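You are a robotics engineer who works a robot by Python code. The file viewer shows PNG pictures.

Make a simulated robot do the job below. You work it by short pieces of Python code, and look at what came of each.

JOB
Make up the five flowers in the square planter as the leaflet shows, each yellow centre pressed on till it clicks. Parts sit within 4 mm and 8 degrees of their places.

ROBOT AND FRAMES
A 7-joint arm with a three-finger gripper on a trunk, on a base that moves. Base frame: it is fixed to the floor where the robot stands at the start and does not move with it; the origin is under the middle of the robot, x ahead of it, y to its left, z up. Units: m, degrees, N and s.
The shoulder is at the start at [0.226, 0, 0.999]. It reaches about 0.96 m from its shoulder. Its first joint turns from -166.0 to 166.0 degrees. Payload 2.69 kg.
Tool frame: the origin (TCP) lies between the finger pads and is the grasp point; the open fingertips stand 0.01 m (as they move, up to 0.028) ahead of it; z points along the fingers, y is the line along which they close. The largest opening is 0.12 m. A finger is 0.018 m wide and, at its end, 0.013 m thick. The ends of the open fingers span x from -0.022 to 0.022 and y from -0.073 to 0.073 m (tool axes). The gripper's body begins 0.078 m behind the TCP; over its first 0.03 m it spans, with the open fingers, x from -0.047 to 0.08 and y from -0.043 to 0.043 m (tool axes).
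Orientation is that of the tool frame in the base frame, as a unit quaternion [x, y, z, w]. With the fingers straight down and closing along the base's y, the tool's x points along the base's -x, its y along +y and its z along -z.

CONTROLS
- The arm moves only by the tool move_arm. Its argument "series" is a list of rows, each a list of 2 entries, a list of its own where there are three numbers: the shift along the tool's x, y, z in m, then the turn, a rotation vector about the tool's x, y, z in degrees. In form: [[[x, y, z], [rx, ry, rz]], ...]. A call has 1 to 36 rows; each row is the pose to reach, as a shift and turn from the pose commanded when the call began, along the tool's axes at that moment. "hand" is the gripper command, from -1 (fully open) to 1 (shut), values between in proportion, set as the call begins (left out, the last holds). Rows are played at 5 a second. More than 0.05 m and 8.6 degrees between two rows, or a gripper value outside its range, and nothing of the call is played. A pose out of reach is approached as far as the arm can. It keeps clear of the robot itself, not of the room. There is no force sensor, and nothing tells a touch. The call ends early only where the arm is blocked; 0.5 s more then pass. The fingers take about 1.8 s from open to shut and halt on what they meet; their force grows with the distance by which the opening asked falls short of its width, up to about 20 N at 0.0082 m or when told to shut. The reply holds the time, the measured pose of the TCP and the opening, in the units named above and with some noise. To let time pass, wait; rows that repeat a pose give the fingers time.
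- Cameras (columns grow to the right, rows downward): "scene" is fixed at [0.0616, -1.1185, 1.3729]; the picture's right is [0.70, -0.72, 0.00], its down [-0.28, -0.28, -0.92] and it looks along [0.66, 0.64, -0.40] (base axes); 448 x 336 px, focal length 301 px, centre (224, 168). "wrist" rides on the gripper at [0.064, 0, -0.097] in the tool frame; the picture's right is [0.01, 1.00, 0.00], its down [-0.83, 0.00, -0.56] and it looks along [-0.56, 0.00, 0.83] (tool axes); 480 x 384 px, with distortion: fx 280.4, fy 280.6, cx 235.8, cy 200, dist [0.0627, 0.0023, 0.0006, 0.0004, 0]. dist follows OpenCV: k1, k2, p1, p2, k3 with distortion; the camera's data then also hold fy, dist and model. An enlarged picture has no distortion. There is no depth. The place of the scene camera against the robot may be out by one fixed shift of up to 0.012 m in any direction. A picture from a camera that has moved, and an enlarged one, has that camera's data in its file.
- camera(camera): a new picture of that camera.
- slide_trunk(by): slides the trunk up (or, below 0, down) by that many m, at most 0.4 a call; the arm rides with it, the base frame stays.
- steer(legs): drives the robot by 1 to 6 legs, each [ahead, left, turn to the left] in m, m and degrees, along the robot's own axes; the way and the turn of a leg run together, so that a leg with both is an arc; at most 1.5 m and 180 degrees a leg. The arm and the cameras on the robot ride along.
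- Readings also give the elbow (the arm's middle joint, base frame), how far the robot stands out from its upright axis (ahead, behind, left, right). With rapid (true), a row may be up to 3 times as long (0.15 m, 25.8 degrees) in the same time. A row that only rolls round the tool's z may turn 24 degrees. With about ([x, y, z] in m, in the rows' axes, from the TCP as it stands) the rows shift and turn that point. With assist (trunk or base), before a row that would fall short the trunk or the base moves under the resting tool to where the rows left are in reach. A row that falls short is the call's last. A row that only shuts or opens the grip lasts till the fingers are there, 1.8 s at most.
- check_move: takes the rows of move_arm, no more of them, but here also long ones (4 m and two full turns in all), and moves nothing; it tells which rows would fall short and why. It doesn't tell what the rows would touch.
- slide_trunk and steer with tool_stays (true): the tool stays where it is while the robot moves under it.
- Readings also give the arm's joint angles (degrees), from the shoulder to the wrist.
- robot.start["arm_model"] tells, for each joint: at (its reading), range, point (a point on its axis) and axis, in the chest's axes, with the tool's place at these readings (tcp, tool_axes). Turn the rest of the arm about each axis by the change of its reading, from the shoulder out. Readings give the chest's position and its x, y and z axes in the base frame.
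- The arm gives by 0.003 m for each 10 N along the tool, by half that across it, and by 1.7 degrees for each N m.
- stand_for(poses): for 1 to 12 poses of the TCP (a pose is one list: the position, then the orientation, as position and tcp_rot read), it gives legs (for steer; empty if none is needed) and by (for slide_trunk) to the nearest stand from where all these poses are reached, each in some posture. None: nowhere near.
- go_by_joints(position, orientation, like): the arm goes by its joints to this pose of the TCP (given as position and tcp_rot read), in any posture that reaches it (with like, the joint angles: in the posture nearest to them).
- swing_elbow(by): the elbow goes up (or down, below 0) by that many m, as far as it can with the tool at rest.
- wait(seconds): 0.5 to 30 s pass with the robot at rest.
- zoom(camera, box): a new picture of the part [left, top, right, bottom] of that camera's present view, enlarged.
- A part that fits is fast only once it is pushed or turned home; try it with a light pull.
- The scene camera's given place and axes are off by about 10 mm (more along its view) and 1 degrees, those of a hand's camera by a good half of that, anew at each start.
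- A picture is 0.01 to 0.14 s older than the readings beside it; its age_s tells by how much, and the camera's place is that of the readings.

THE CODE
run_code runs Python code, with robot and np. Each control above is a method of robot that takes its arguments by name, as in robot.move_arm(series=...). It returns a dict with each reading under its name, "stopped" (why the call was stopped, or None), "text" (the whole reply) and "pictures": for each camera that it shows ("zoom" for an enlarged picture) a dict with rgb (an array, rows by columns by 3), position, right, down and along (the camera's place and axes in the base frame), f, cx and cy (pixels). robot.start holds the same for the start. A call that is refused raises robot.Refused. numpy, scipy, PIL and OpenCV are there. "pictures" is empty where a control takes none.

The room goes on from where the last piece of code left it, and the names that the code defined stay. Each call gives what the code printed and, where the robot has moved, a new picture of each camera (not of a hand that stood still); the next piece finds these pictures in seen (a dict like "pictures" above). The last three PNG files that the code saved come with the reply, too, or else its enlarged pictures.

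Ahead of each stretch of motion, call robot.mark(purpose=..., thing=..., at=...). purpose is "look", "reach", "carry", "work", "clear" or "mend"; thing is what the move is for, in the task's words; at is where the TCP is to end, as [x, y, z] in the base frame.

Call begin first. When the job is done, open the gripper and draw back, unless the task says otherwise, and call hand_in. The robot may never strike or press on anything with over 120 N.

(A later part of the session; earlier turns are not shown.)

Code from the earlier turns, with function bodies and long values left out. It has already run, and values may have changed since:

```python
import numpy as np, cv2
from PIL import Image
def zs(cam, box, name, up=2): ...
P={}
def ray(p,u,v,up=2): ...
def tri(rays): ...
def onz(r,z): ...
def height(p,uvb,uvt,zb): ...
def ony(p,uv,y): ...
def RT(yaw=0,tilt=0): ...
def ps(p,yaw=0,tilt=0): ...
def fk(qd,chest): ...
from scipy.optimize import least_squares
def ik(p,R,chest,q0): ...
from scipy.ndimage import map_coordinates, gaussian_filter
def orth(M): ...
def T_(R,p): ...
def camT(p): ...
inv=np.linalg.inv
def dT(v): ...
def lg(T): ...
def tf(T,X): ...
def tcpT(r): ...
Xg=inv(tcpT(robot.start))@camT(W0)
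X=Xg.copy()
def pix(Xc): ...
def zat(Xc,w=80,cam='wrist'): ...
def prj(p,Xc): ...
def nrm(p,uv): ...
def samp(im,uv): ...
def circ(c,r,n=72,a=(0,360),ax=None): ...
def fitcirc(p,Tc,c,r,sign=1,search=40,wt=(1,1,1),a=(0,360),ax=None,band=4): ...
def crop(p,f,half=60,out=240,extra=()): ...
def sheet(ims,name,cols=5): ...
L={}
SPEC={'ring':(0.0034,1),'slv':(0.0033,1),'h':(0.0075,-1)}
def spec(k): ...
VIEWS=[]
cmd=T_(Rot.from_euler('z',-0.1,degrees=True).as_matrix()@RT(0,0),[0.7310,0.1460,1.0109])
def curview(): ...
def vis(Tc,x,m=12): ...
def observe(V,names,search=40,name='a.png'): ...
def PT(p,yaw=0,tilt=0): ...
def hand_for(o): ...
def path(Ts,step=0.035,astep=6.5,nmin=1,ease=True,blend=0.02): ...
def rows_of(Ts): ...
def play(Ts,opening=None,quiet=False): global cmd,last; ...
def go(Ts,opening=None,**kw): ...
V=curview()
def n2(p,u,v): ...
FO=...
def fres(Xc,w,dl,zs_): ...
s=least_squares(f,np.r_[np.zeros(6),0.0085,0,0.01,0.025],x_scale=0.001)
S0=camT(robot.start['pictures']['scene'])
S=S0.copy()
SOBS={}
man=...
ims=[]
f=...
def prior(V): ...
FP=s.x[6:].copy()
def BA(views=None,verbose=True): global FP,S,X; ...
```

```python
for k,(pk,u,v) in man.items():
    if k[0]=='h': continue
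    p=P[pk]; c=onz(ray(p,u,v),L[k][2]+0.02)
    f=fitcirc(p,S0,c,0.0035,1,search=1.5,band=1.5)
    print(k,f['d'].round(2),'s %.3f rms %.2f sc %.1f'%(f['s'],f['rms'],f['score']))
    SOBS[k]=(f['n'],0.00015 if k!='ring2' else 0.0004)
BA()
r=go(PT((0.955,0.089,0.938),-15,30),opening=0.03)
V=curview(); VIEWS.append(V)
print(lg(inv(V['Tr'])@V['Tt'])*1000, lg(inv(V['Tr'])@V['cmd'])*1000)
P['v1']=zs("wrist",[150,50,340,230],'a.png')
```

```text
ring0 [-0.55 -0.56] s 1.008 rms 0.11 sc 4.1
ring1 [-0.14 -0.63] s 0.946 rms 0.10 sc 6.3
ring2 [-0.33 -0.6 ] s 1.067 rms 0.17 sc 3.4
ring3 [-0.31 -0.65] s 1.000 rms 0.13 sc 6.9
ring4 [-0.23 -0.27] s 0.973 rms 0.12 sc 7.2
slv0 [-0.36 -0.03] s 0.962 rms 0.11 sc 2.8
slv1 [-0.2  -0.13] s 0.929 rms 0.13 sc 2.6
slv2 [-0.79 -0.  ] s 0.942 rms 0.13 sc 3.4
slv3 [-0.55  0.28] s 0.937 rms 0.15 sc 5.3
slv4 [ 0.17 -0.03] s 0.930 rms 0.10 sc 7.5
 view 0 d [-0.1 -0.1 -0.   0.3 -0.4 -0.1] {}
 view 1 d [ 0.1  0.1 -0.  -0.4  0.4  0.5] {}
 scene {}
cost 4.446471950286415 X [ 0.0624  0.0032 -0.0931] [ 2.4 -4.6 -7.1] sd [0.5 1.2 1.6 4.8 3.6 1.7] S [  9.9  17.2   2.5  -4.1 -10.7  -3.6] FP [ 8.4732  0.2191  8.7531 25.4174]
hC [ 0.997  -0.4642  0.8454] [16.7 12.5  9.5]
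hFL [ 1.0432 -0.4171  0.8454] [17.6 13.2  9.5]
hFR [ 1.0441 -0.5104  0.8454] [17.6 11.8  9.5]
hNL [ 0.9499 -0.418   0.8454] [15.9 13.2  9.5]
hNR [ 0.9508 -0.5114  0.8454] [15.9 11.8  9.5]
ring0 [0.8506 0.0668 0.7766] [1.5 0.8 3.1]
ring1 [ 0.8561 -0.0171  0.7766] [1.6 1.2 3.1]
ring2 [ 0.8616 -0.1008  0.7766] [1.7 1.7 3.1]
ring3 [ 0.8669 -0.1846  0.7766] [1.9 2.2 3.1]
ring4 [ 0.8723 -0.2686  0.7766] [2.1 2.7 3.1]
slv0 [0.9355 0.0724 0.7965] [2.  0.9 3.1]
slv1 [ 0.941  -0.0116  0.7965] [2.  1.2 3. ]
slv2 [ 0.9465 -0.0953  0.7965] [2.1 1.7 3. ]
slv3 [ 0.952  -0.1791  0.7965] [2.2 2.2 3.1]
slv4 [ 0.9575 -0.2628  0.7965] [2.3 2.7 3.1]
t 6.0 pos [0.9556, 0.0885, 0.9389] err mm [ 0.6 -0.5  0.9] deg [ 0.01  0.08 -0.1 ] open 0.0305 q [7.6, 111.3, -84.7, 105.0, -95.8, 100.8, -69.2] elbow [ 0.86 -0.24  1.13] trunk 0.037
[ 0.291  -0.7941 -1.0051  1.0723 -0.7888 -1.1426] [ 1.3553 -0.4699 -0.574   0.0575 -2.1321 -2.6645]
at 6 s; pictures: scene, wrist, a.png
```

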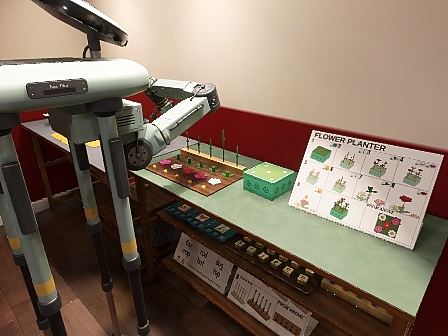

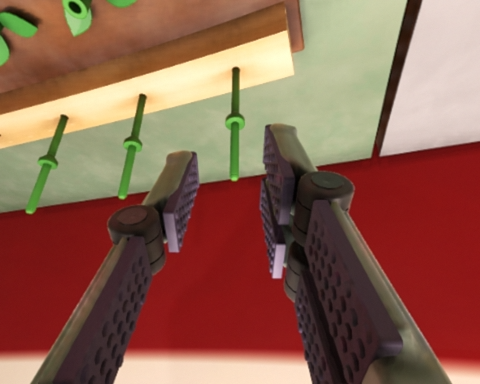

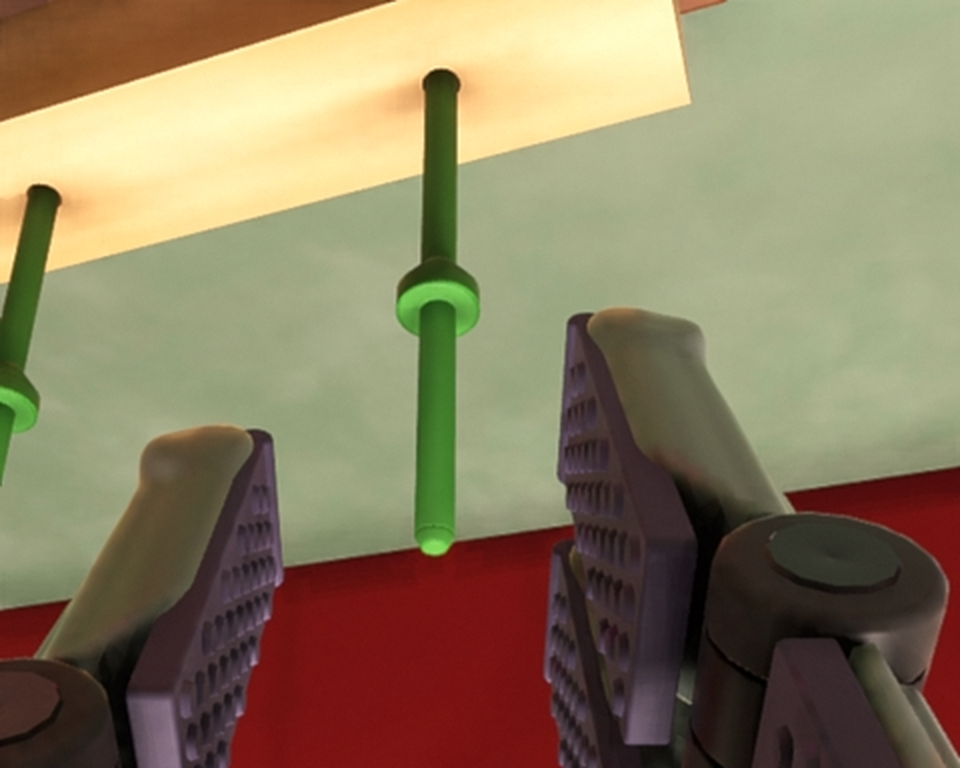

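```python
P['v2']=zs("wrist",[195,55,275,119],'x.png');P['v3']=zs("wrist",[195,90,275,154],'x.png');P['v4']=zs("wrist",[195,130,275,194],'x.png')
sheet([P[k]['rgb'][:,120:360] for k in('v2','v3','v4')],'a.png')
Image.open('a.png').resize((1440,768),Image.LANCZOS).save('a.png')
P['v5']=zs("wrist",[60,85,210,205],'b.png'); P['v6']=zs("wrist",[0,105,140,217],'c.png')
V['pics']['stems']=[P[k] for k in('v2','v3','v4','v5','v6')]
```

```text
at 6 s; pictures: a.png, b.png, c.png
```

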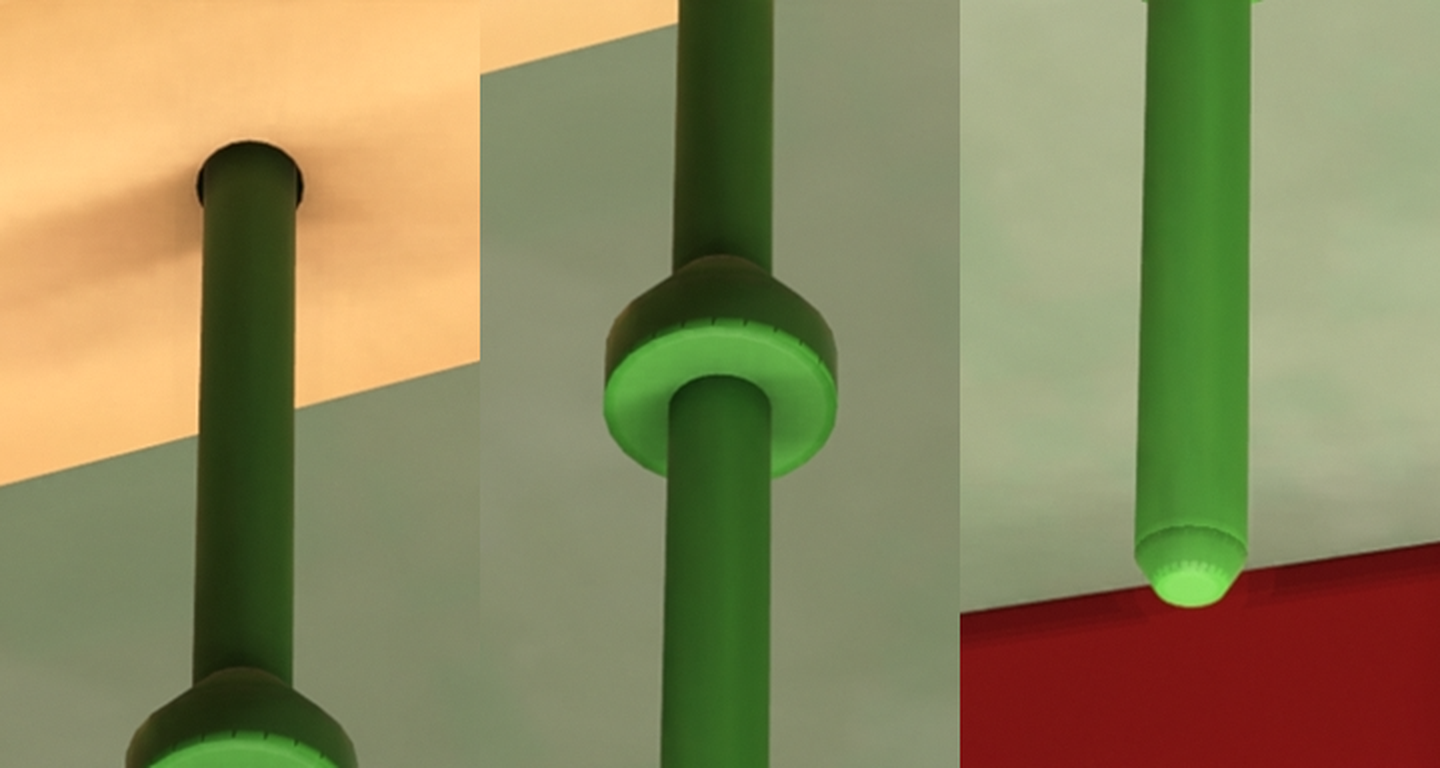

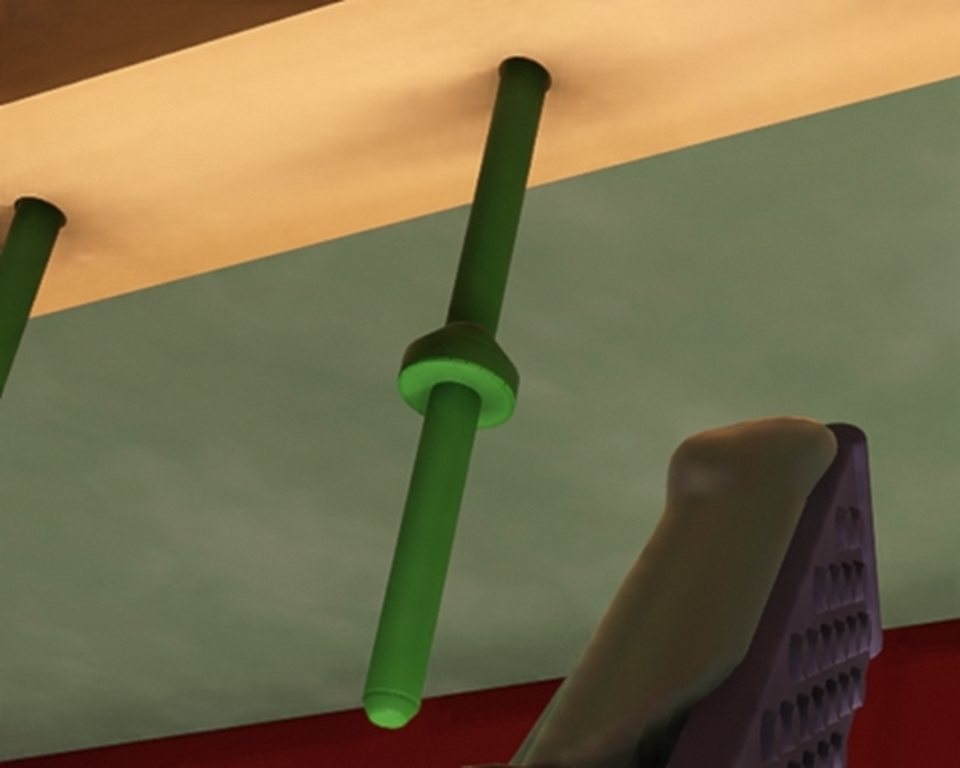

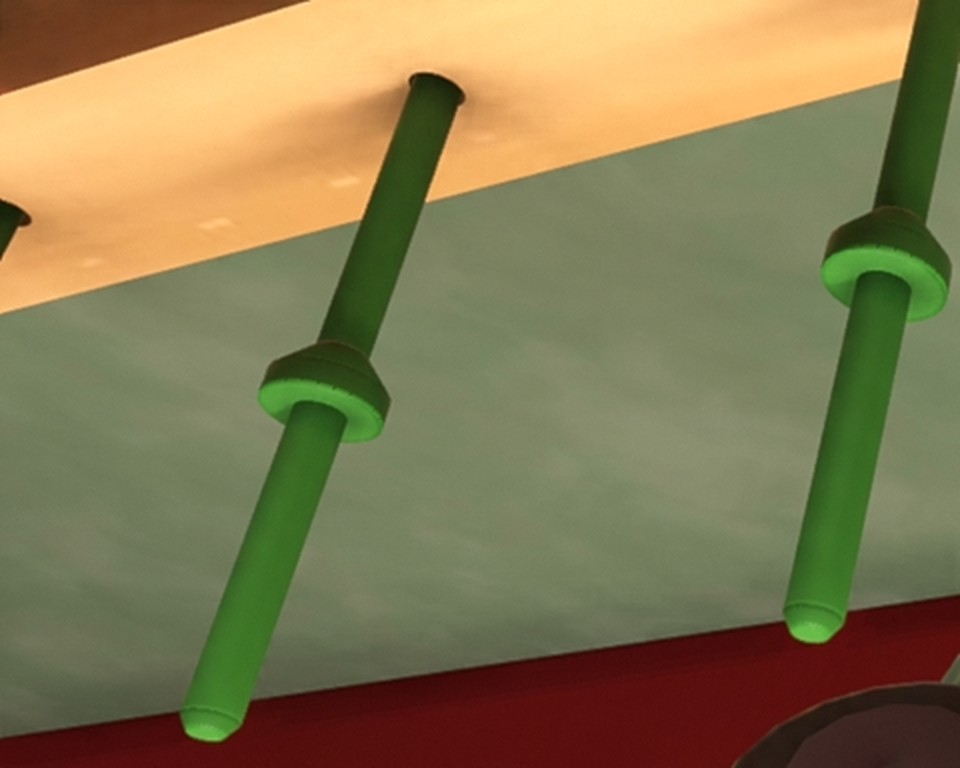

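```python
def addman(V,p,i,hole,col,tip):
    for k,uv in (('bar',hole),('col',col),('tip',tip)):
        if uv is not None: V['obs'][f'{k}{i}']=n2(p,*uv)
addman(VIEWS[0],P['t3'],0,(852,168),(801,448),(748,731)); addman(VIEWS[0],P['t3'],1,(337,187),(230,465),(118,749)); addman(VIEWS[0],P['t4'],2,(570,122),(408,403),(243,686))
addman(VIEWS[1],P['u1'],0,(436,52),(438,353),(440,663))
addman(V,P['v2'],0,(489,186),None,None);addman(V,P['v3'],0,None,(480,406),None);addman(V,P['v4'],0,None,None,(471,588))
addman(V,P['v5'],1,(525,79),(457,394),(390,716));addman(V,P['v6'],2,(437,90),(321,411),(209,731))
for i,(h,c,t) in enumerate(zip([(156,335),(289,379),(429,426),(580,476),(741,529)],[(151,224),(284,265),(427,310),(579,203),(743,407)],[(146,127),(280,165),(425,206),(579,93),(745,295)])):
    b=np.array([1.004,0.077,0.803])+i*np.array([0.0055,-0.0838,0])
    for k,uv,dz in (('bar',h,0),('col',c,0.051),('tip',t,0.097)):
        if i<3 or k=='bar':
            SOBS[f'{k}{i}']=(n2(P['s1'],*uv),0.0004); L[f'{k}{i}']=b+[0,0,dz]
p=robot.zoom(camera='wrist',box=[40,0,120,64])['pictures']['zoom']
f=fitcirc(p,V['Tr']@X,L['slv1'],0.0035,1,search=40); print(f['d'],f['s'],f['rms'],f['score'])
sheet([crop(p,f)],'a.png')
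if f['rms']<0.5: V['obs']['slv1']=f['n']
BA()
```

```text
[9.0731 7.5071] 1.0130568006386667 0.11420281308286687 9.740910695440895
 view 0 d [-0.1 -0.1 -0.   0.3 -0.7 -0.1] {}
 view 1 d [ 0.1  0.1 -0.2 -0.3  0.3  0.5] {}
 view 2 d [ 0.1 -0.1  0.2 -0.2  0.4 -0.1] {}
 scene {'col2': (0.1, -1.5)}
cost 9.645582412650208 X [ 0.0624  0.003  -0.0936] [ 2.2 -3.8 -7. ] sd [0.3 1.1 1.4 3.2 2.3 1.5] S [  9.4  16.2   5.4  -3.9 -11.1  -4.2] FP [ 8.4774  0.2416  8.2739 24.9617]
bar0 [1.0048 0.0773 0.8015] [1.7 0.6 2.1]
bar1 [ 1.0108 -0.0067  0.8015] [1.7 0.9 2.1]
bar2 [ 1.0161 -0.0902  0.8015] [1.8 1.3 2.1]
bar3 [ 1.0215 -0.1741  0.8015] [2.1 2.  2.1]
bar4 [ 1.0272 -0.2573  0.8015] [2.2 2.2 2.1]
col0 [1.0053 0.0772 0.8538] [1.7 0.6 2. ]
col1 [ 1.0105 -0.0065  0.854 ] [1.7 0.9 2. ]
col2 [ 1.0161 -0.0903  0.854 ] [1.7 1.3 2. ]
hC [ 0.9966 -0.4628  0.8466] [16.7 12.2  9.3]
hFL [ 1.0427 -0.4158  0.8465] [17.5 13.   9.3]
hFR [ 1.0436 -0.5089  0.8466] [17.5 11.4  9.3]
hNL [ 0.9495 -0.4167  0.8465] [15.8 13.   9.3]
hNR [ 0.9505 -0.5099  0.8466] [15.8 11.4  9.3]
ring0 [0.8503 0.0671 0.7777] [1.1 0.5 2.3]
ring1 [ 0.8559 -0.0166  0.7777] [1.2 0.8 2.3]
ring2 [ 0.8614 -0.1002  0.7777] [1.2 1.2 2.3]
ring3 [ 0.8668 -0.1837  0.7777] [1.5 1.6 2.3]
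ring4 [ 0.8723 -0.2675  0.7777] [1.6 1.9 2.3]
slv0 [0.9351 0.0727 0.7976] [1.4 0.6 2.2]
slv1 [ 0.9406 -0.011   0.7976] [1.4 0.8 2.2]
slv2 [ 0.9461 -0.0947  0.7976] [1.5 1.2 2.2]
slv3 [ 0.9516 -0.1782  0.7976] [1.5 1.5 2.2]
slv4 [ 0.9573 -0.2617  0.7976] [1.7 1.9 2.2]
tip0 [1.0053 0.0772 0.898 ] [1.7 0.6 1.9]
tip1 [ 1.0105 -0.0064  0.8979] [1.6 0.9 1.8]
tip2 [ 1.0162 -0.09    0.8979] [1.6 1.2 1.8]
at 6 s; pictures: a.png
```

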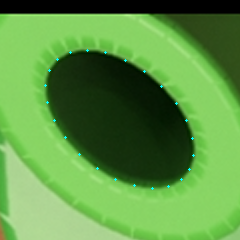

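```python
def stem_grasp(xy,zcol,yaw=-15,tilt=30):
    R=RT(yaw,tilt); return T_(R,np.r_[xy,zcol+0.024]-0.0093*R[:,2])
def up(T,d): 
    T=T.copy(); T[:3,3]+=d if np.ndim(d) else [0,0,d]; return T
def grip(o): return play([cmd.copy()],o)
G=stem_grasp((L['col0'][:2]+L['tip0'][:2])/2,0.854); print(G[:3,3])
print('bias cmd-true at last view',(V['cmd'][:3,3]-V['T'][:3,3])*1000)
r=go(G,step=0.02)
V=curview(); V3=V
P['v7']=zs("wrist",[160,60,320,260],'a.png')
Tc=prior(V)@X
print(prj(P['v7'],tf(inv(Tc),[L['bar0'],L['col0'],L['tip0']]))*2+.5)
```

```text
[1.0008 0.0784 0.8861]
bias cmd-true at last view [-0.6868  0.2244 -0.1816]
t 7.4 pos [1.0009, 0.0802, 0.8861] err mm [0.1 1.8 0. ] deg [ 0.01  0.08 -0.1 ] open 0.0305 q [8.9, 106.4, -89.9, 102.4, -102.4, 95.8, -72.6] elbow [ 0.87 -0.25  1.1 ] trunk 0.037
[[445.2471  14.8404]
 [437.4392 314.2725]
 [428.1018 661.4203]]
at 7 s; pictures: scene, wrist, a.png
```

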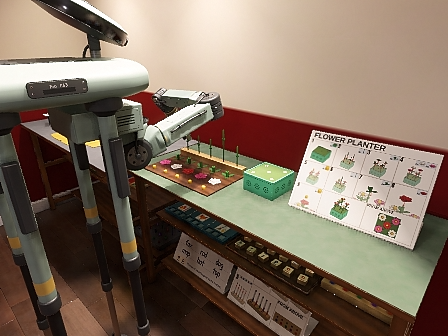

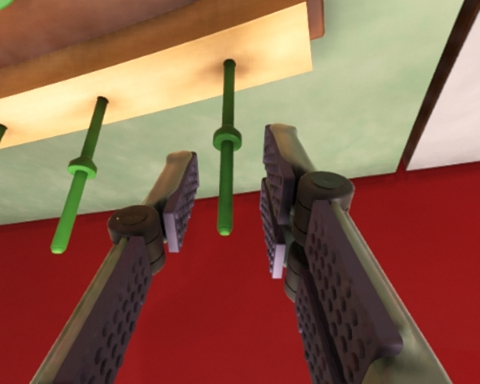

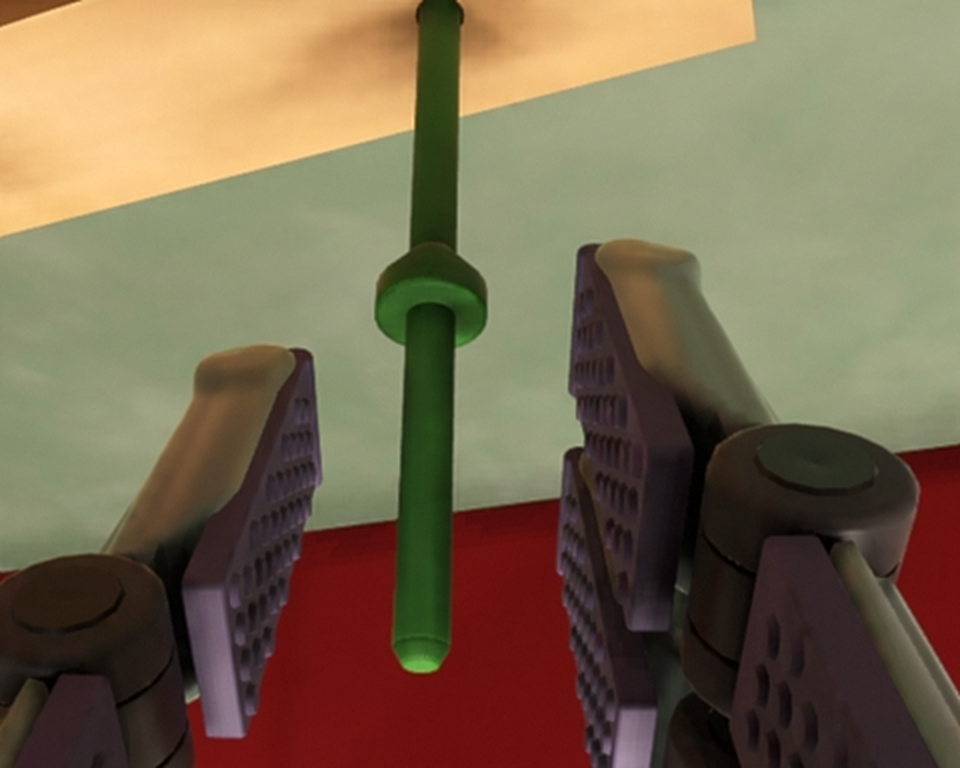

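```python
def axis_of(a): 
    v=np.array([a[0],a[1],1.0]); return v/np.linalg.norm(v)
def contour(model,pos,ax,cp):
    d=cp-pos; d=d-ax*(d@ax); D=np.linalg.norm(d); e1=d/D; e2=np.cross(ax,e1); Pn=[];Tn=[];On=[];ids=[]
    for j,m in enumerate(model):
        if m[0]=='cyl':
            _,r_,z0,z1,n=m[:5]
            for sg in (m[5] if len(m)>5 else (1,-1)):
                c=r_/D; u=e1*c+e2*sg*np.sqrt(1-c*c)
                zz=np.linspace(z0,z1,n); Pn.append(pos+r_*u+np.outer(zz,ax)); Tn.append(np.tile(ax,(n,1))); ids+=[j]*n
        else:
            _,r_,z,a0,a1,n=m[:6]; t=np.radians(np.linspace(a0,a1,n))
            u=np.outer(np.cos(t),e1)+np.outer(np.sin(t),e2); Pn.append(pos+r_*u+z*ax); Tn.append(np.cross(ax,u)); ids+=[j]*n
    return np.vstack(Pn),np.vstack(Tn),np.array(ids)
def edges(p,Tc,Pn,Tn,band,minc=6):
    if 'sm' not in p: p['sm']=gaussian_filter(p['rgb'].astype(np.float32),(0.7,0.7,0))
    Ti=inv(Tc); E=prj(p,tf(Ti,Pn)); t=prj(p,tf(Ti,Pn+1e-4*Tn))-E; t/=np.linalg.norm(t,axis=1)[:,None]; N=np.c_[t[:,1],-t[:,0]]
    ts=np.arange(-band-1.5,band+1.51,0.25); H,W=p['rgb'].shape[:2]
    pr=sum(samp(p['sm'],E[:,None]+ts[None,:,None]*N[:,None]+k*t[:,None]) for k in(-1.5,0,1.5))/3
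    g=np.linalg.norm(np.gradient(pr,axis=1),axis=2)*4
    gw=g*np.exp(-0.5*(ts/(band*0.9))**2)*(np.abs(ts)<=band); i=gw.argmax(1); t0=ts[i]
    for _ in range(2):
        w=g**3*np.exp(-0.5*((ts[None]-t0[:,None])/1.0)**2)+1e-9; t0=(w*ts).sum(1)/w.sum(1)
    gm=g[np.arange(len(i)),i]; ok=(gm>minc)&(E[:,0]>3)&(E[:,0]<W-4)&(E[:,1]>3)&(E[:,1]<H-4)
    return E+t0[:,None]*N,N,ok
def fitrev(obs,pos,a,sig=(0.003,0.003,0.003,0.03,0.03),bands=(0.002,0.001,0.0005,0.0004),shape=None,ssig=None,name=None,verbose=True):
    """obs: list of (pic,Tc,model or model(shape)); pose prior sig; bands in m"""
    x0=np.r_[pos,a,[] if shape is None else shape]; x=x0.copy(); sg=np.r_[sig,[] if shape is None else ssig]
    M=lambda m,x: m(x[5:]) if callable(m) else m
    for b in bands:
        Ms=[]
        for p,Tc,m in obs:
            Pn,Tn,ids=contour(M(m,x),x[:3],axis_of(x[3:5]),Tc[:3,3]); dep=tf(inv(Tc),Pn)[:,2].mean()
            Ms.append(edges(p,Tc,Pn,Tn,max(1.5,b*p['f']/dep)))
        def f(x):
            o=[(x-x0)/sg]
            for (p,Tc,m),(E,N,ok) in zip(obs,Ms):
                Pn=contour(M(m,x),x[:3],axis_of(x[3:5]),Tc[:3,3])[0]
                o.append((((prj(p,tf(inv(Tc),Pn))-E)*N).sum(1))[ok]/p.get('sig',1.0))
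            return np.concatenate(o)
        s=least_squares(f,x,x_scale=sg,loss='cauchy' if b<0.0011 else 'soft_l1',f_scale=1.0); x=s.x
    sd=np.sqrt(np.diag(inv(s.jac.T@s.jac))); res=s.fun[len(x):]
    if verbose: print(' fit pos',(x[:3]*1000).round(2),'tilt deg',np.degrees(x[3:5]).round(2),'shape',(x[5:]*1000).round(2),'sd',(sd[:3]*1000).round(2),'n',len(res),'med %.2f out %.2f'%(np.median(np.abs(res)),np.mean(np.abs(res)>1.5)))
    if name:
        ims=[]
        for (p,Tc,m),(E,N,ok) in zip(obs,Ms):
            Q=prj(p,tf(inv(Tc),contour(M(m,x),x[:3],axis_of(x[3:5]),Tc[:3,3])[0])); im=p['rgb'].copy()
            for q,o in zip(Q,ok):
                if 0<=q[0]<im.shape[1]-1 and 0<=q[1]<im.shape[0]-1: im[int(round(q[1])),int(round(q[0]))]=(0,255,255) if o else (255,0,255)
            ims.append(im)
        sheet(ims,name,cols=3)
    return x
# stem: origin at the collar's top; shape = shaft r, collar r, cone start, tip height
def stemM(s,low=-0.045,upper=True):
    m=[('cyl',s[0],low,-0.016,14),('arc',s[1]-0.0003,0,-60,60,9),('cyl',s[1],-0.0028,-0.0008,3),('arc',s[0],0,-70,70,9)]
    if upper: m+=[('cyl',s[0],0.008,s[2]-0.001,14),('arc',s[0],s[2],-60,60,7),('arc',0.0016,s[3],130,230,7)]
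    return m
SS=np.array([0.003,0.0068,0.041,0.044])
Tc=prior(V)@X
pa=zat(tf(inv(Tc),L['col0']+[0,0,-0.015]),120); pb=zat(tf(inv(Tc),L['col0']+[0,0,0.024]),140)
V2=VIEWS[2]
x=fitrev([(P[k],V2['T']@X,stemM) for k in('v2','v3','v4')]+[(P['u1'],VIEWS[1]['T']@X,stemM),(P['t3'],VIEWS[0]['T']@X,stemM),(P['s1'],S,stemM)],L['col0'],[0,0],shape=SS,ssig=[0.001]*4,name='a.png')
SS=x[5:]; st0=x[:5]
x=fitrev([(pa,Tc,stemM(SS)),(pb,Tc,stemM(SS))],st0[:3],st0[3:5],sig=(0.001,0.001,0.001,0.003,0.003),name='b.png')
Tt=prior(V); print('stem in tool',tf(inv(Tt),[x[:3],x[:3]+0.024*axis_of(x[3:5]),x[:3]+0.041*axis_of(x[3:5])])*1000)
print('true tcp - cmd',(Tt[:3,3]+st0[:3]-x[:3]-cmd[:3,3])*1000,(V['Tr'][:3,3]-cmd[:3,3])*1000)
```

```text
fit pos [1005.06   77.22  854.14] tilt deg [-0.29  0.04] shape [ 2.95  6.91 42.25 44.41] sd [0.11 0.03 0.11] n 411 med 0.21 out 0.03
 fit pos [1005.07   76.45  854.28] tilt deg [-0.26  0.1 ] shape [] sd [0.14 0.05 0.1 ] n 122 med 0.12 out 0.06
stem in tool [[11.6973 -1.4223 30.0188]
 [-0.1853 -1.4143  9.1669]
 [-8.6022 -1.4087 -5.6032]]
true tcp - cmd [-0.0354  1.4625 -0.0706] [-0.1899  0.2842  0.1659]
at 7 s; pictures: a.png, b.png
```

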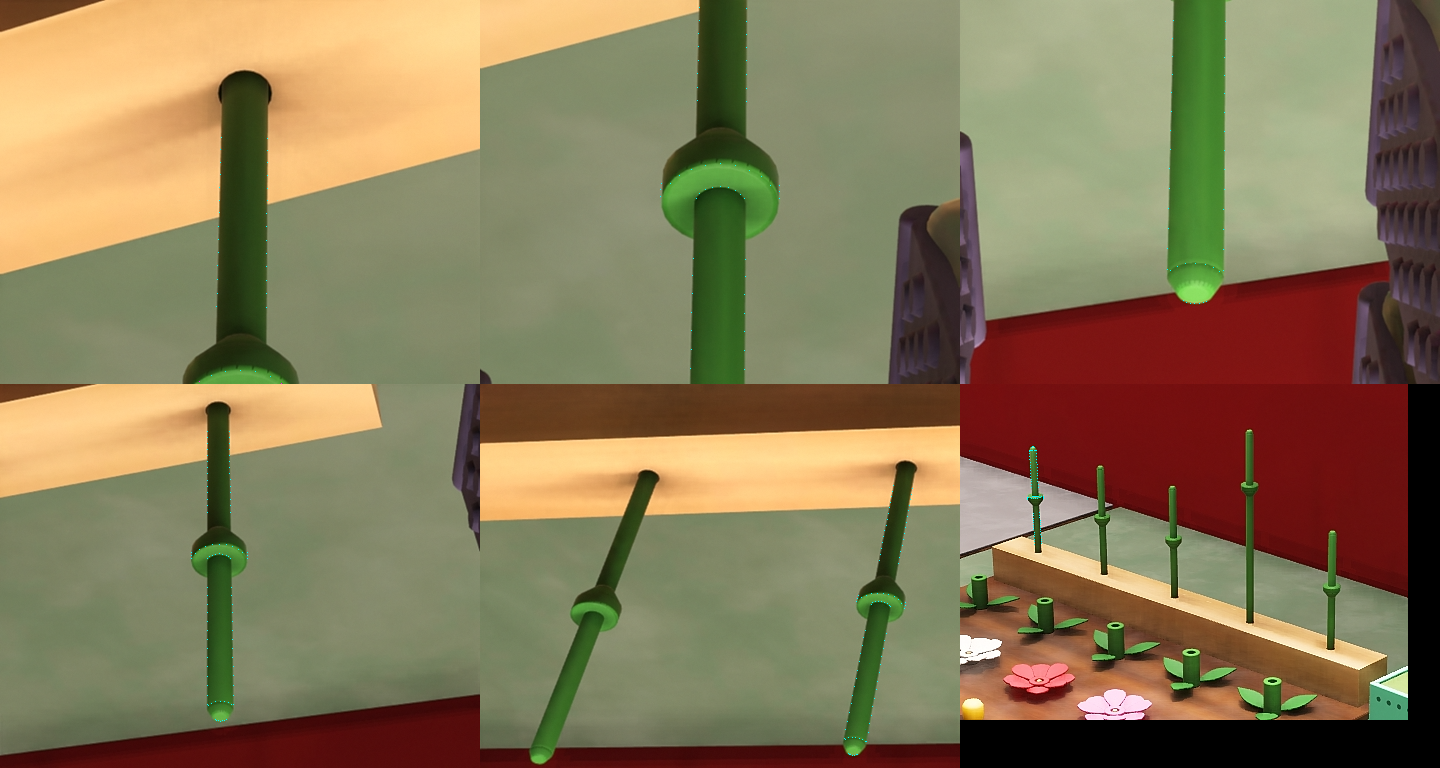

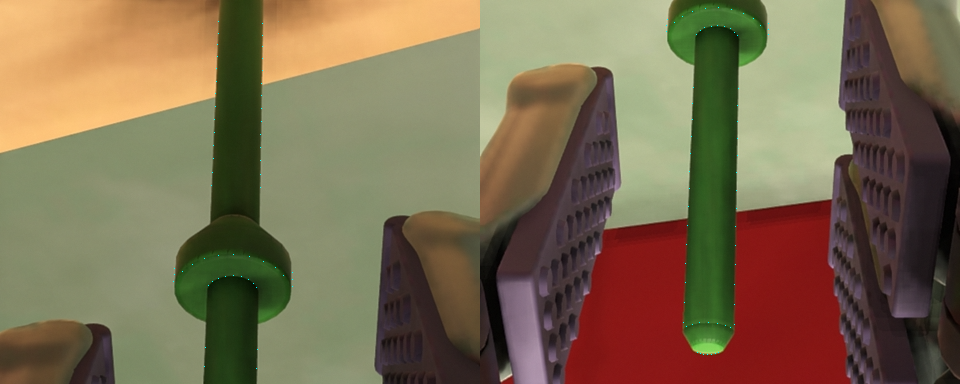

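```python
T=cmd@dT(np.r_[0,-0.0013,0,0,0,0])
r=play([T,T],0.0)
V=curview()
def held_stem(V,pos,a,low=-0.045,name='b.png',scene=True,sig=(0.002,0.002,0.002,0.02,0.02),extra=[]):
    Tc=V.get('T',prior(V))@X; ax=axis_of(a); m=stemM(SS,low,False)+extra
    obs=[(zat(tf(inv(Tc),pos-0.012*ax),100),Tc,m),(zat(tf(inv(Tc),pos+(low+0.008)*ax),80),Tc,m)]
    if scene:
        p=zat(tf(inv(S),pos+low/2*ax),75,'scene'); p['sig']=0.5; obs.append((p,S,m))
    V['pics']['held']=obs
    return fitrev(obs,pos,a,sig=sig,name=name)
x=held_stem(V,st0[:3],st0[3:5],scene=False,sig=(0.001,0.001,0.0003,0.01,0.01))
Tt=prior(V); print('stem in tool',tf(inv(Tt),[x[:3],x[:3]+0.024*axis_of(x[3:5]),x[:3]+0.041*axis_of(x[3:5])])*1000)
P['v8']=zs("wrist",[160,90,320,260],'a.png')
```

```text
t 8.0 pos [1.0007, 0.0786, 0.8858] err mm [ 0.3  1.5 -0.3] deg [ 0.08 -0.04  0.04] open 0.006 q [9.2, 106.4, -89.9, 102.6, -102.4, 95.7, -72.6] elbow [ 0.87 -0.25  1.1 ] trunk 0.037
 fit pos [1004.33   77.2   854.19] tilt deg [-0.21 -0.17] shape [] sd [0.29 0.09 0.26] n 64 med 0.16 out 0.08
stem in tool [[12.386  -0.0321 29.0133]
 [ 0.4625 -0.0882  8.1849]
 [-7.9834 -0.1279 -6.5687]]
at 8 s; pictures: scene, wrist, b.png, a.png
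```

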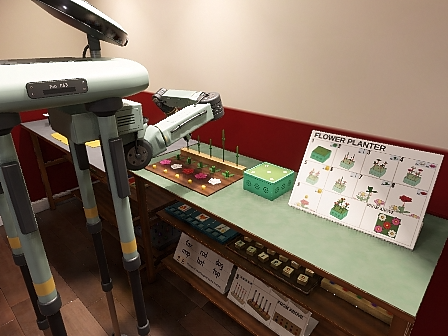

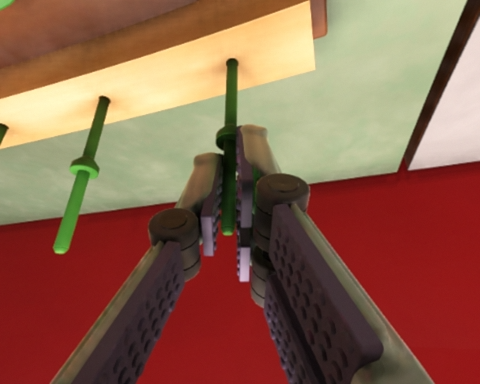

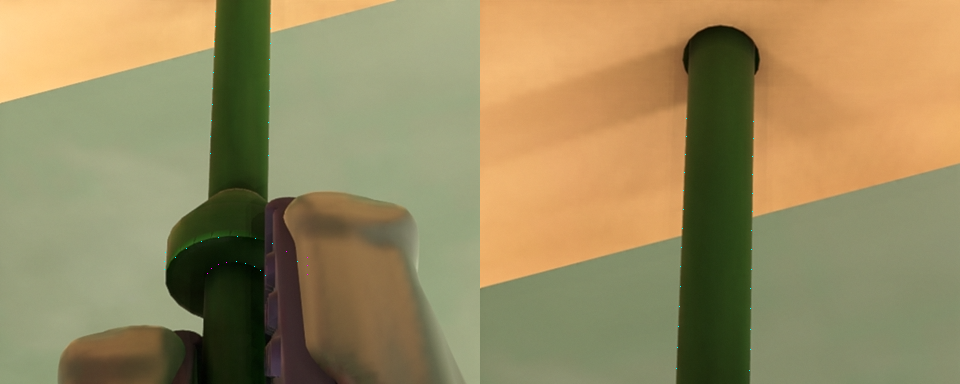

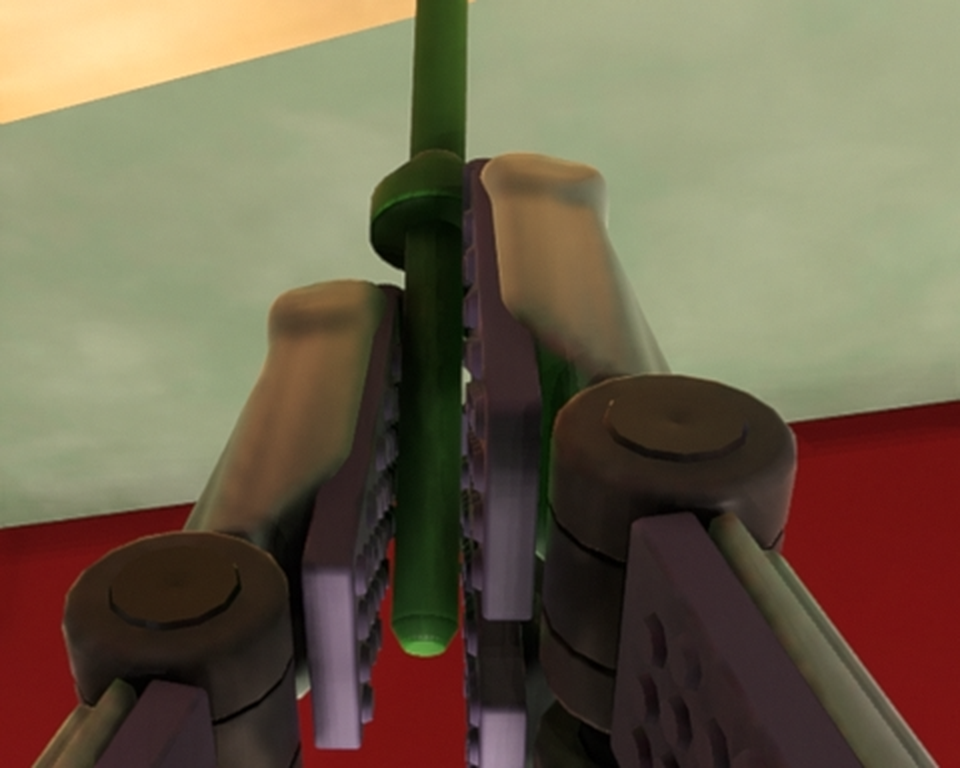

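```python
Hs=dict(pos=tf(inv(Tt),st0[:3]+ (x[:3]-st0[:3])*0.5),ax=Tt[:3,:3].T@axis_of(st0[3:5]))
robot.mark(purpose="carry",thing="first short stem",at=[1.039,-0.508,0.932])
Ts=[up(cmd,d) for d in (0.004,0.013,0.026,0.04)]
c0=cmd.copy(); cmd=Ts[-1]
Ts+=path([up(c0,[-0.012,0,0.06]),PT((0.955,0.02,0.975),-15,30),PT((0.935,-0.32,0.995),-15,30)],step=0.04)
cmd=c0
r=play(Ts)
V=curview(); VIEWS.append(V)
observe(V,['hNL','hFL','hC','hFR','hNR'],search=90)
```

```text
t 11.6 pos [0.9351, -0.3191, 0.9938] err mm [ 0.1  0.9 -1.2] deg [ 0.11 -0.05 -0.07] open 0.006 q [79.3, 101.6, -58.2, 131.1, -88.2, 95.1, -111.0] elbow [ 0.62 -0.57  1.09] trunk 0.037
hNL d [80.6 13.9] s 0.893 rms 0.86 sc 7.7 
hFL d [52.   1.7] s 0.911 rms 0.46 sc 8.8 
hC d [65.5  4.5] s 0.904 rms 0.67 sc 7.7 
hFR d [56.3  0.5] s 0.909 rms 0.57 sc 8.8
at 12 s; pictures: scene, wrist, a.png
```

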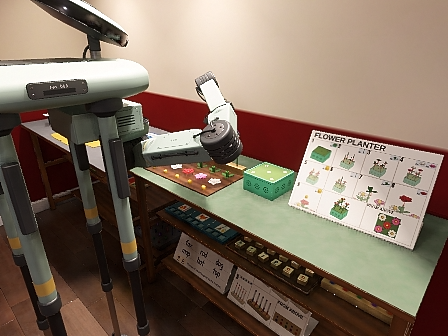

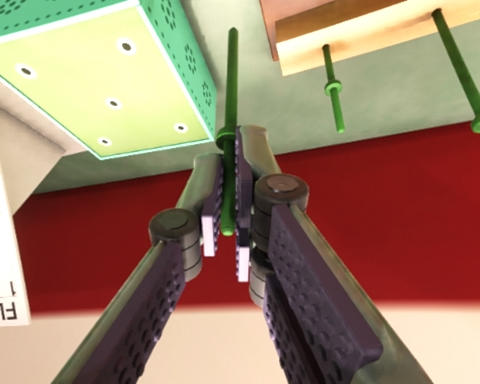

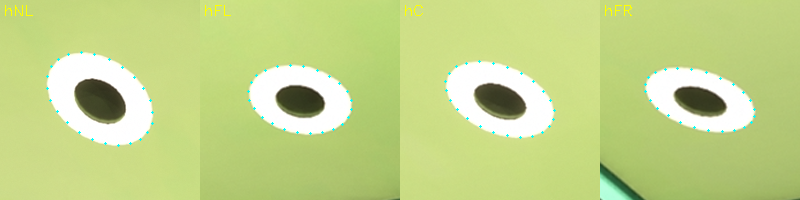

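```python
SPEC['h']=(0.007,-1)
BA(verbose=False)
observe(V,['hNL','hFL','hC','hFR','hNR'],search=15,name=None)
P['x1']=zs("wrist",[270,35,400,139],'a.png')
P['x2']=zs("wrist",[195,5,275,69],'b.png')
P['x3']=zs("wrist",[400,0,480,64],'c.png')
BA()
```

```text
hNL d [-0.4 -0.2] s 0.991 rms 0.25 sc 8.3 
hFL d [-0.1 -0.2] s 0.994 rms 0.24 sc 9.7 
hC d [-0.1  0.1] s 0.992 rms 0.25 sc 8.5 
hFR d [0.1 0. ] s 1.009 rms 0.37 sc 8.2 
hNR d [0.1 0.5] s 0.999 rms 0.42 sc 7.7 
 view 0 d [-0.2 -0.  -0.   0.1 -0.7 -0.1] {}
 view 1 d [ 0.1  0.2 -0.1 -0.3  0.4  0.4] {}
 view 2 d [ 0.2 -0.1  0.2 -0.   0.4 -0.2] {}
 view 3 d [-0.1  0.  -0.1 -0.  -0.1  0.4] {}
 scene {'col2': (0.1, -1.6)}
cost 10.072468629513878 X [ 0.0623  0.0031 -0.0937] [ 3.  -4.2 -6.8] sd [0.3 0.9 1.2 1.9 1.9 1.3] S [  9.9  16.9   6.7  -3.5 -11.7  -4.1] FP [ 8.4764  0.2548  8.2556 24.9713]
bar0 [1.0045 0.0773 0.8015] [1.1 0.5 1.7]
bar1 [ 1.0105 -0.0066  0.8015] [1.1 0.7 1.7]
bar2 [ 1.0157 -0.0902  0.8015] [1.1 0.9 1.7]
bar3 [ 1.021  -0.174   0.8015] [1.7 1.6 1.7]
bar4 [ 1.0267 -0.2572  0.8015] [1.7 1.6 1.7]
col0 [1.0049 0.0772 0.8538] [1.2 0.5 1.7]
col1 [ 1.0102 -0.0065  0.8539] [1.1 0.7 1.6]
col2 [ 1.0158 -0.0902  0.8539] [1.1 0.9 1.6]
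hC [ 1.0041 -0.4569  0.8421] [1.5 1.1 2. ]
hFL [ 1.0504 -0.4095  0.842 ] [1.7 1.  2. ]
hFR [ 1.0515 -0.5033  0.842 ] [1.7 1.3 2. ]
hNL [ 0.9566 -0.4106  0.842 ] [1.3 0.9 2. ]
hNR [ 0.9577 -0.5043  0.8421] [1.3 1.2 2. ]
ring0 [0.8501 0.0671 0.7777] [0.8 0.4 1.8]
ring1 [ 0.8556 -0.0166  0.7777] [0.8 0.5 1.8]
ring2 [ 0.8611 -0.1002  0.7777] [0.8 0.7 1.8]
ring3 [ 0.8665 -0.1836  0.7777] [1.  1.  1.8]
ring4 [ 0.872  -0.2674  0.7777] [1.1 1.2 1.8]
slv0 [0.9348 0.0727 0.7976] [0.9 0.5 1.7]
slv1 [ 0.9403 -0.011   0.7976] [0.9 0.6 1.7]
slv2 [ 0.9458 -0.0946  0.7976] [0.9 0.8 1.7]
slv3 [ 0.9513 -0.1782  0.7976] [1.  1.  1.7]
slv4 [ 0.9569 -0.2616  0.7976] [1.1 1.2 1.7]
tip0 [1.005  0.0772 0.8979] [1.2 0.5 1.6]
tip1 [ 1.0102 -0.0064  0.8978] [1.1 0.7 1.6]
tip2 [ 1.0159 -0.0899  0.8978] [1.  0.9 1.5]
at 12 s; pictures: a.png, b.png, c.png
```

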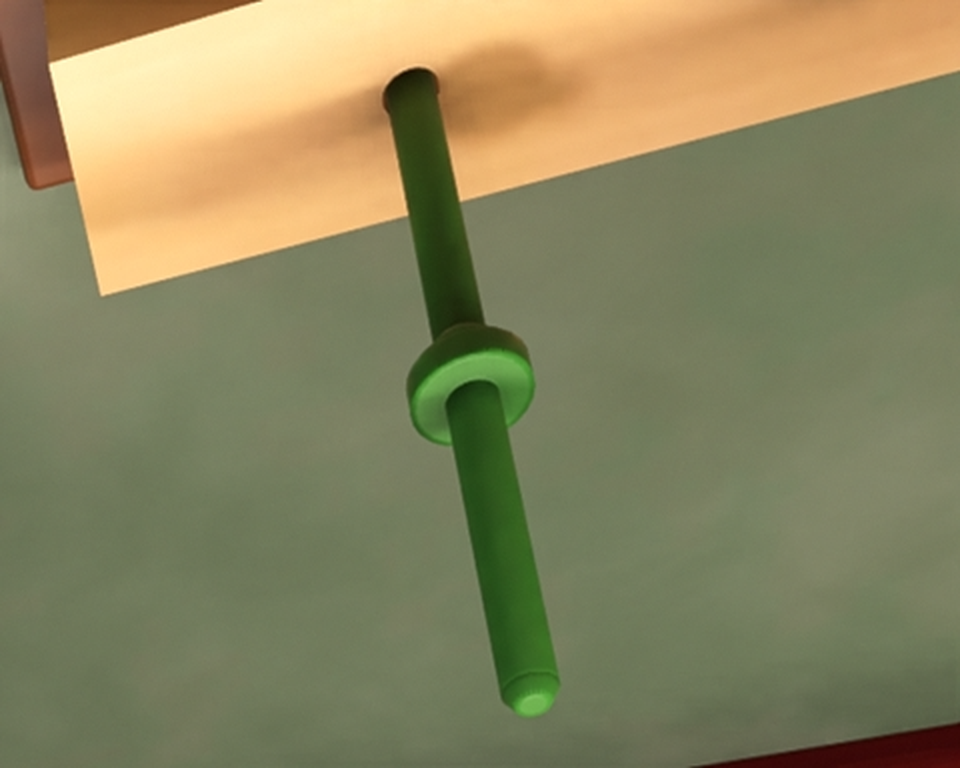

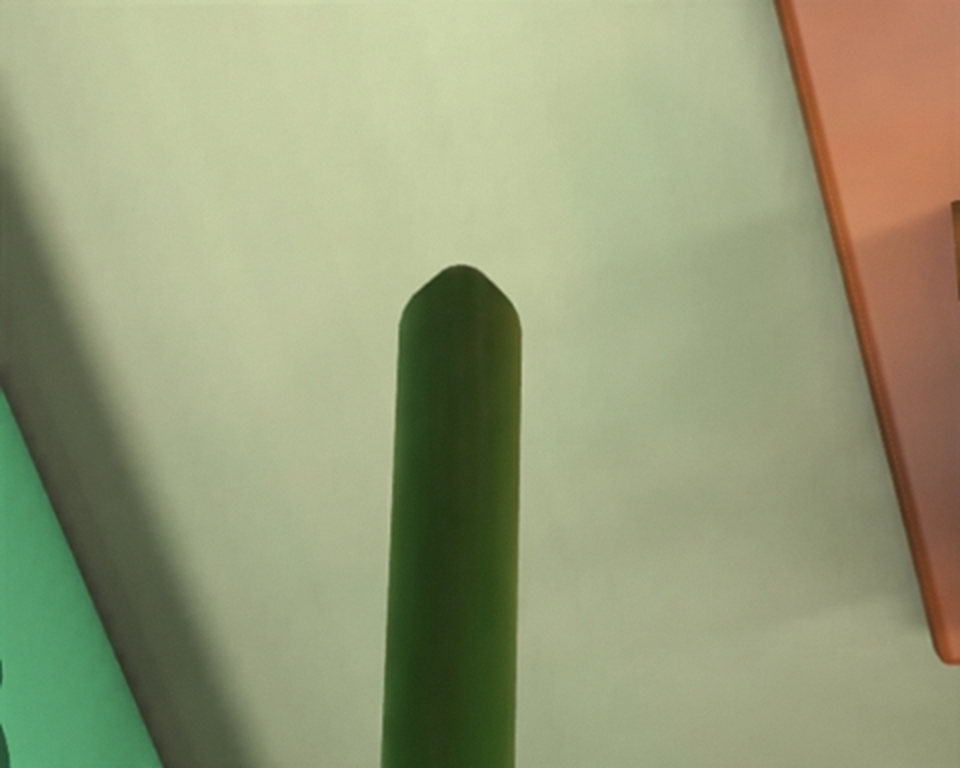

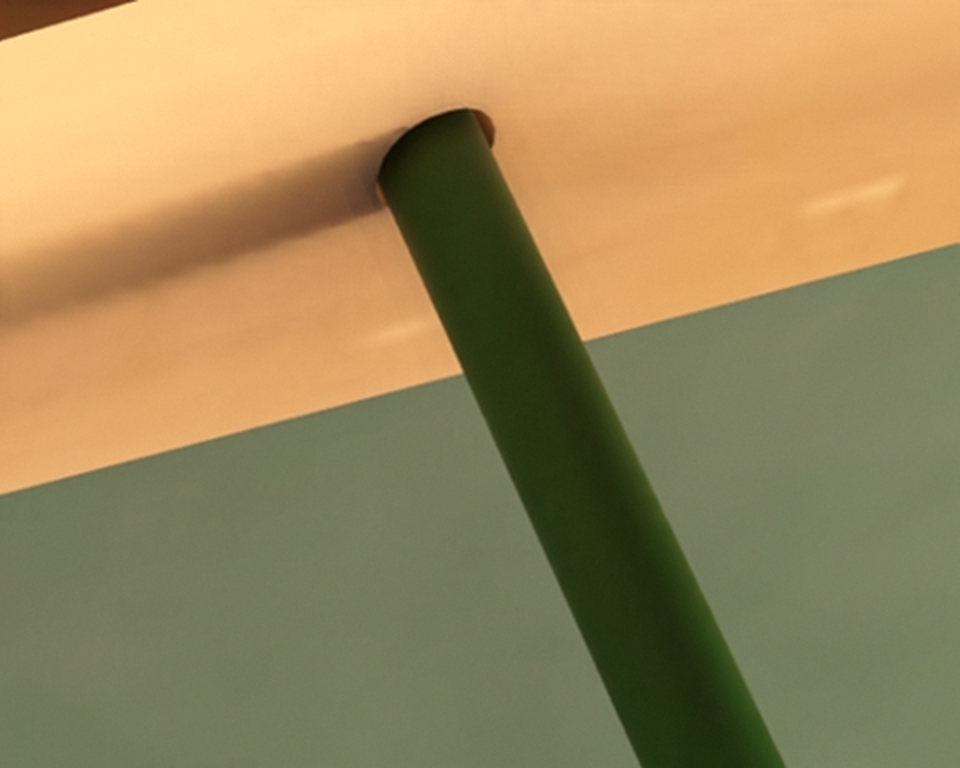

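```python
addman(V,P['x1'],4,(411,94),(471,400),(532,704)); addman(V,P['x3'],3,(436,157),None,None)
SOBS['col4']=(n2(P['s1'],743,407),0.0004);SOBS['tip4']=(n2(P['s1'],745,295),0.0004)
L['col4']=L['bar4']+[0,0,0.0524];L['tip4']=L['bar4']+[0,0,0.0964]
BA(verbose=False)
print(X[:3,3],L['hC'],L['bar4'],L['col4'],L['tip4'],L['bar3'])
Tt=V['T']; Tc=Tt@X
pos=tf(Tt,Hs['pos']); ax=Tt[:3,:3]@Hs['ax']
# lower end along the axis
def on_axis(p,uv,Tc,pos,ax):
    n=n2(p,*uv); d=Tc[:3,:3]@np.r_[n,1]; A=np.c_[ax,-d]; t=np.linalg.lstsq(A,Tc[:3,3]-pos,rcond=None)[0]; return t[0]
print('cone start',on_axis(P['x2'],(460,330),Tc,pos,ax),'tip silhouette',on_axis(P['x2'],(461,264),Tc,pos,ax))
def heldM(s,low=None):
    zl=s[0]
    return [('cyl',SS[0],zl+0.001,-0.03,16),('cyl',SS[0],-0.03,-0.016,4),('arc',SS[1]-0.0003,0,-20,60,7),('arc',SS[0],zl,50,85,3),('arc',SS[0],zl,-85,-50,3),('arc',0.001,s[1],-35,35,5),('cyl',SS[0],0.034,0.041,5),('arc',SS[0],SS[2],-60,60,7),('arc',0.0016,SS[3],130,230,7)]
pa=zat(tf(inv(Tc),pos-0.012*ax),100); pb=zat(tf(inv(Tc),pos+0.04*ax),80)
x=fitrev([(p,Tc,heldM) for p in(P['x2'],pa,pb)],pos,ax[:2]/ax[2],sig=(0.001,0.001,0.001,0.02,0.02),shape=[-0.076,-0.081],ssig=[0.003,0.003],name='a.png')
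print('in tool',tf(inv(Tt),x[:3])*1000,Hs['pos']*1000)
```

```text
[ 0.0624  0.0031 -0.0936] [ 1.0042 -0.457   0.8419] [ 1.0266 -0.2576  0.8014] [ 1.0277 -0.2575  0.8529] [ 1.0262 -0.2577  0.8983] [ 1.0208 -0.174   0.8014]
cone start -0.07926689363956708 tip silhouette -0.08443025970669583
 fit pos [ 938.99 -320.82  962.79] tilt deg [ 0.05 -0.39] shape [-77.51 -81.36] sd [0.16 0.05 0.15] n 75 med 0.13 out 0.03
in tool [12.2745  0.0048 29.5414] [12.0976  0.0719 29.2073]
at 12 s; pictures: a.png
```

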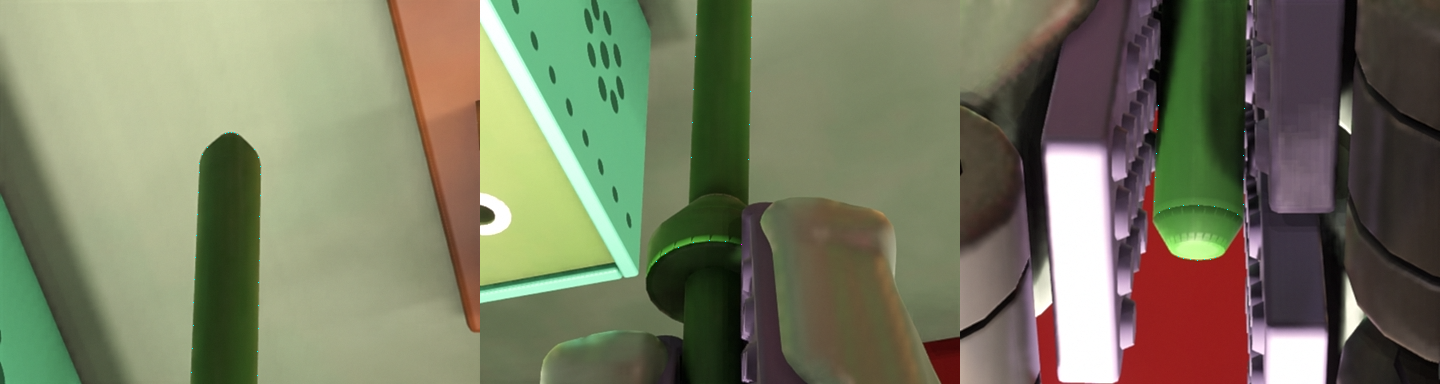

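```python
Hs=dict(pos=tf(inv(Tt),x[:3]),ax=Tt[:3,:3].T@axis_of(x[3:5]))
ZL=np.array([-0.078,-0.082])
def place_pose(H,zpt,target,R):
    """tool pose with rotation R that puts the point zpt on the held part's axis at target"""
    return T_(R,np.asarray(target)-R@(H['pos']+zpt*H['ax']))
T=place_pose(Hs,ZL[1],L['hFR']+[0,0,0.006],RT(-15,30)); print(T[:3,3])
r=go([up(T,[-0.008,0.012,0.02]),T],step=0.035)
V=curview(); VIEWS.append(V)
observe(V,['hNL','hFL','hC','hFR','hNR'],search=15)
P['y1']=zs("wrist",[195,0,275,64],'b.png')
p=zat(tf(inv(S),L['hFR']+[0,0,0.04]),75,'scene'); Image.fromarray(p['rgb']).resize((896,672),Image.LANCZOS).save('c.png')
```

```text
[ 1.0478 -0.5027  0.9616]
t 13.6 pos [1.0492, -0.5036, 0.9598] err mm [ 1.4 -0.9 -1.8] deg [ 0.12  0.06 -0.08] open 0.006 q [81.0, 94.6, -68.9, 103.0, -98.8, 85.6, -143.0] elbow [ 0.61 -0.58  1.04] trunk 0.037
hFR d [ -3.3 -16.8] s 0.986 rms 0.44 sc 8.3
at 14 s; pictures: scene, wrist, a.png, b.png, c.png
```

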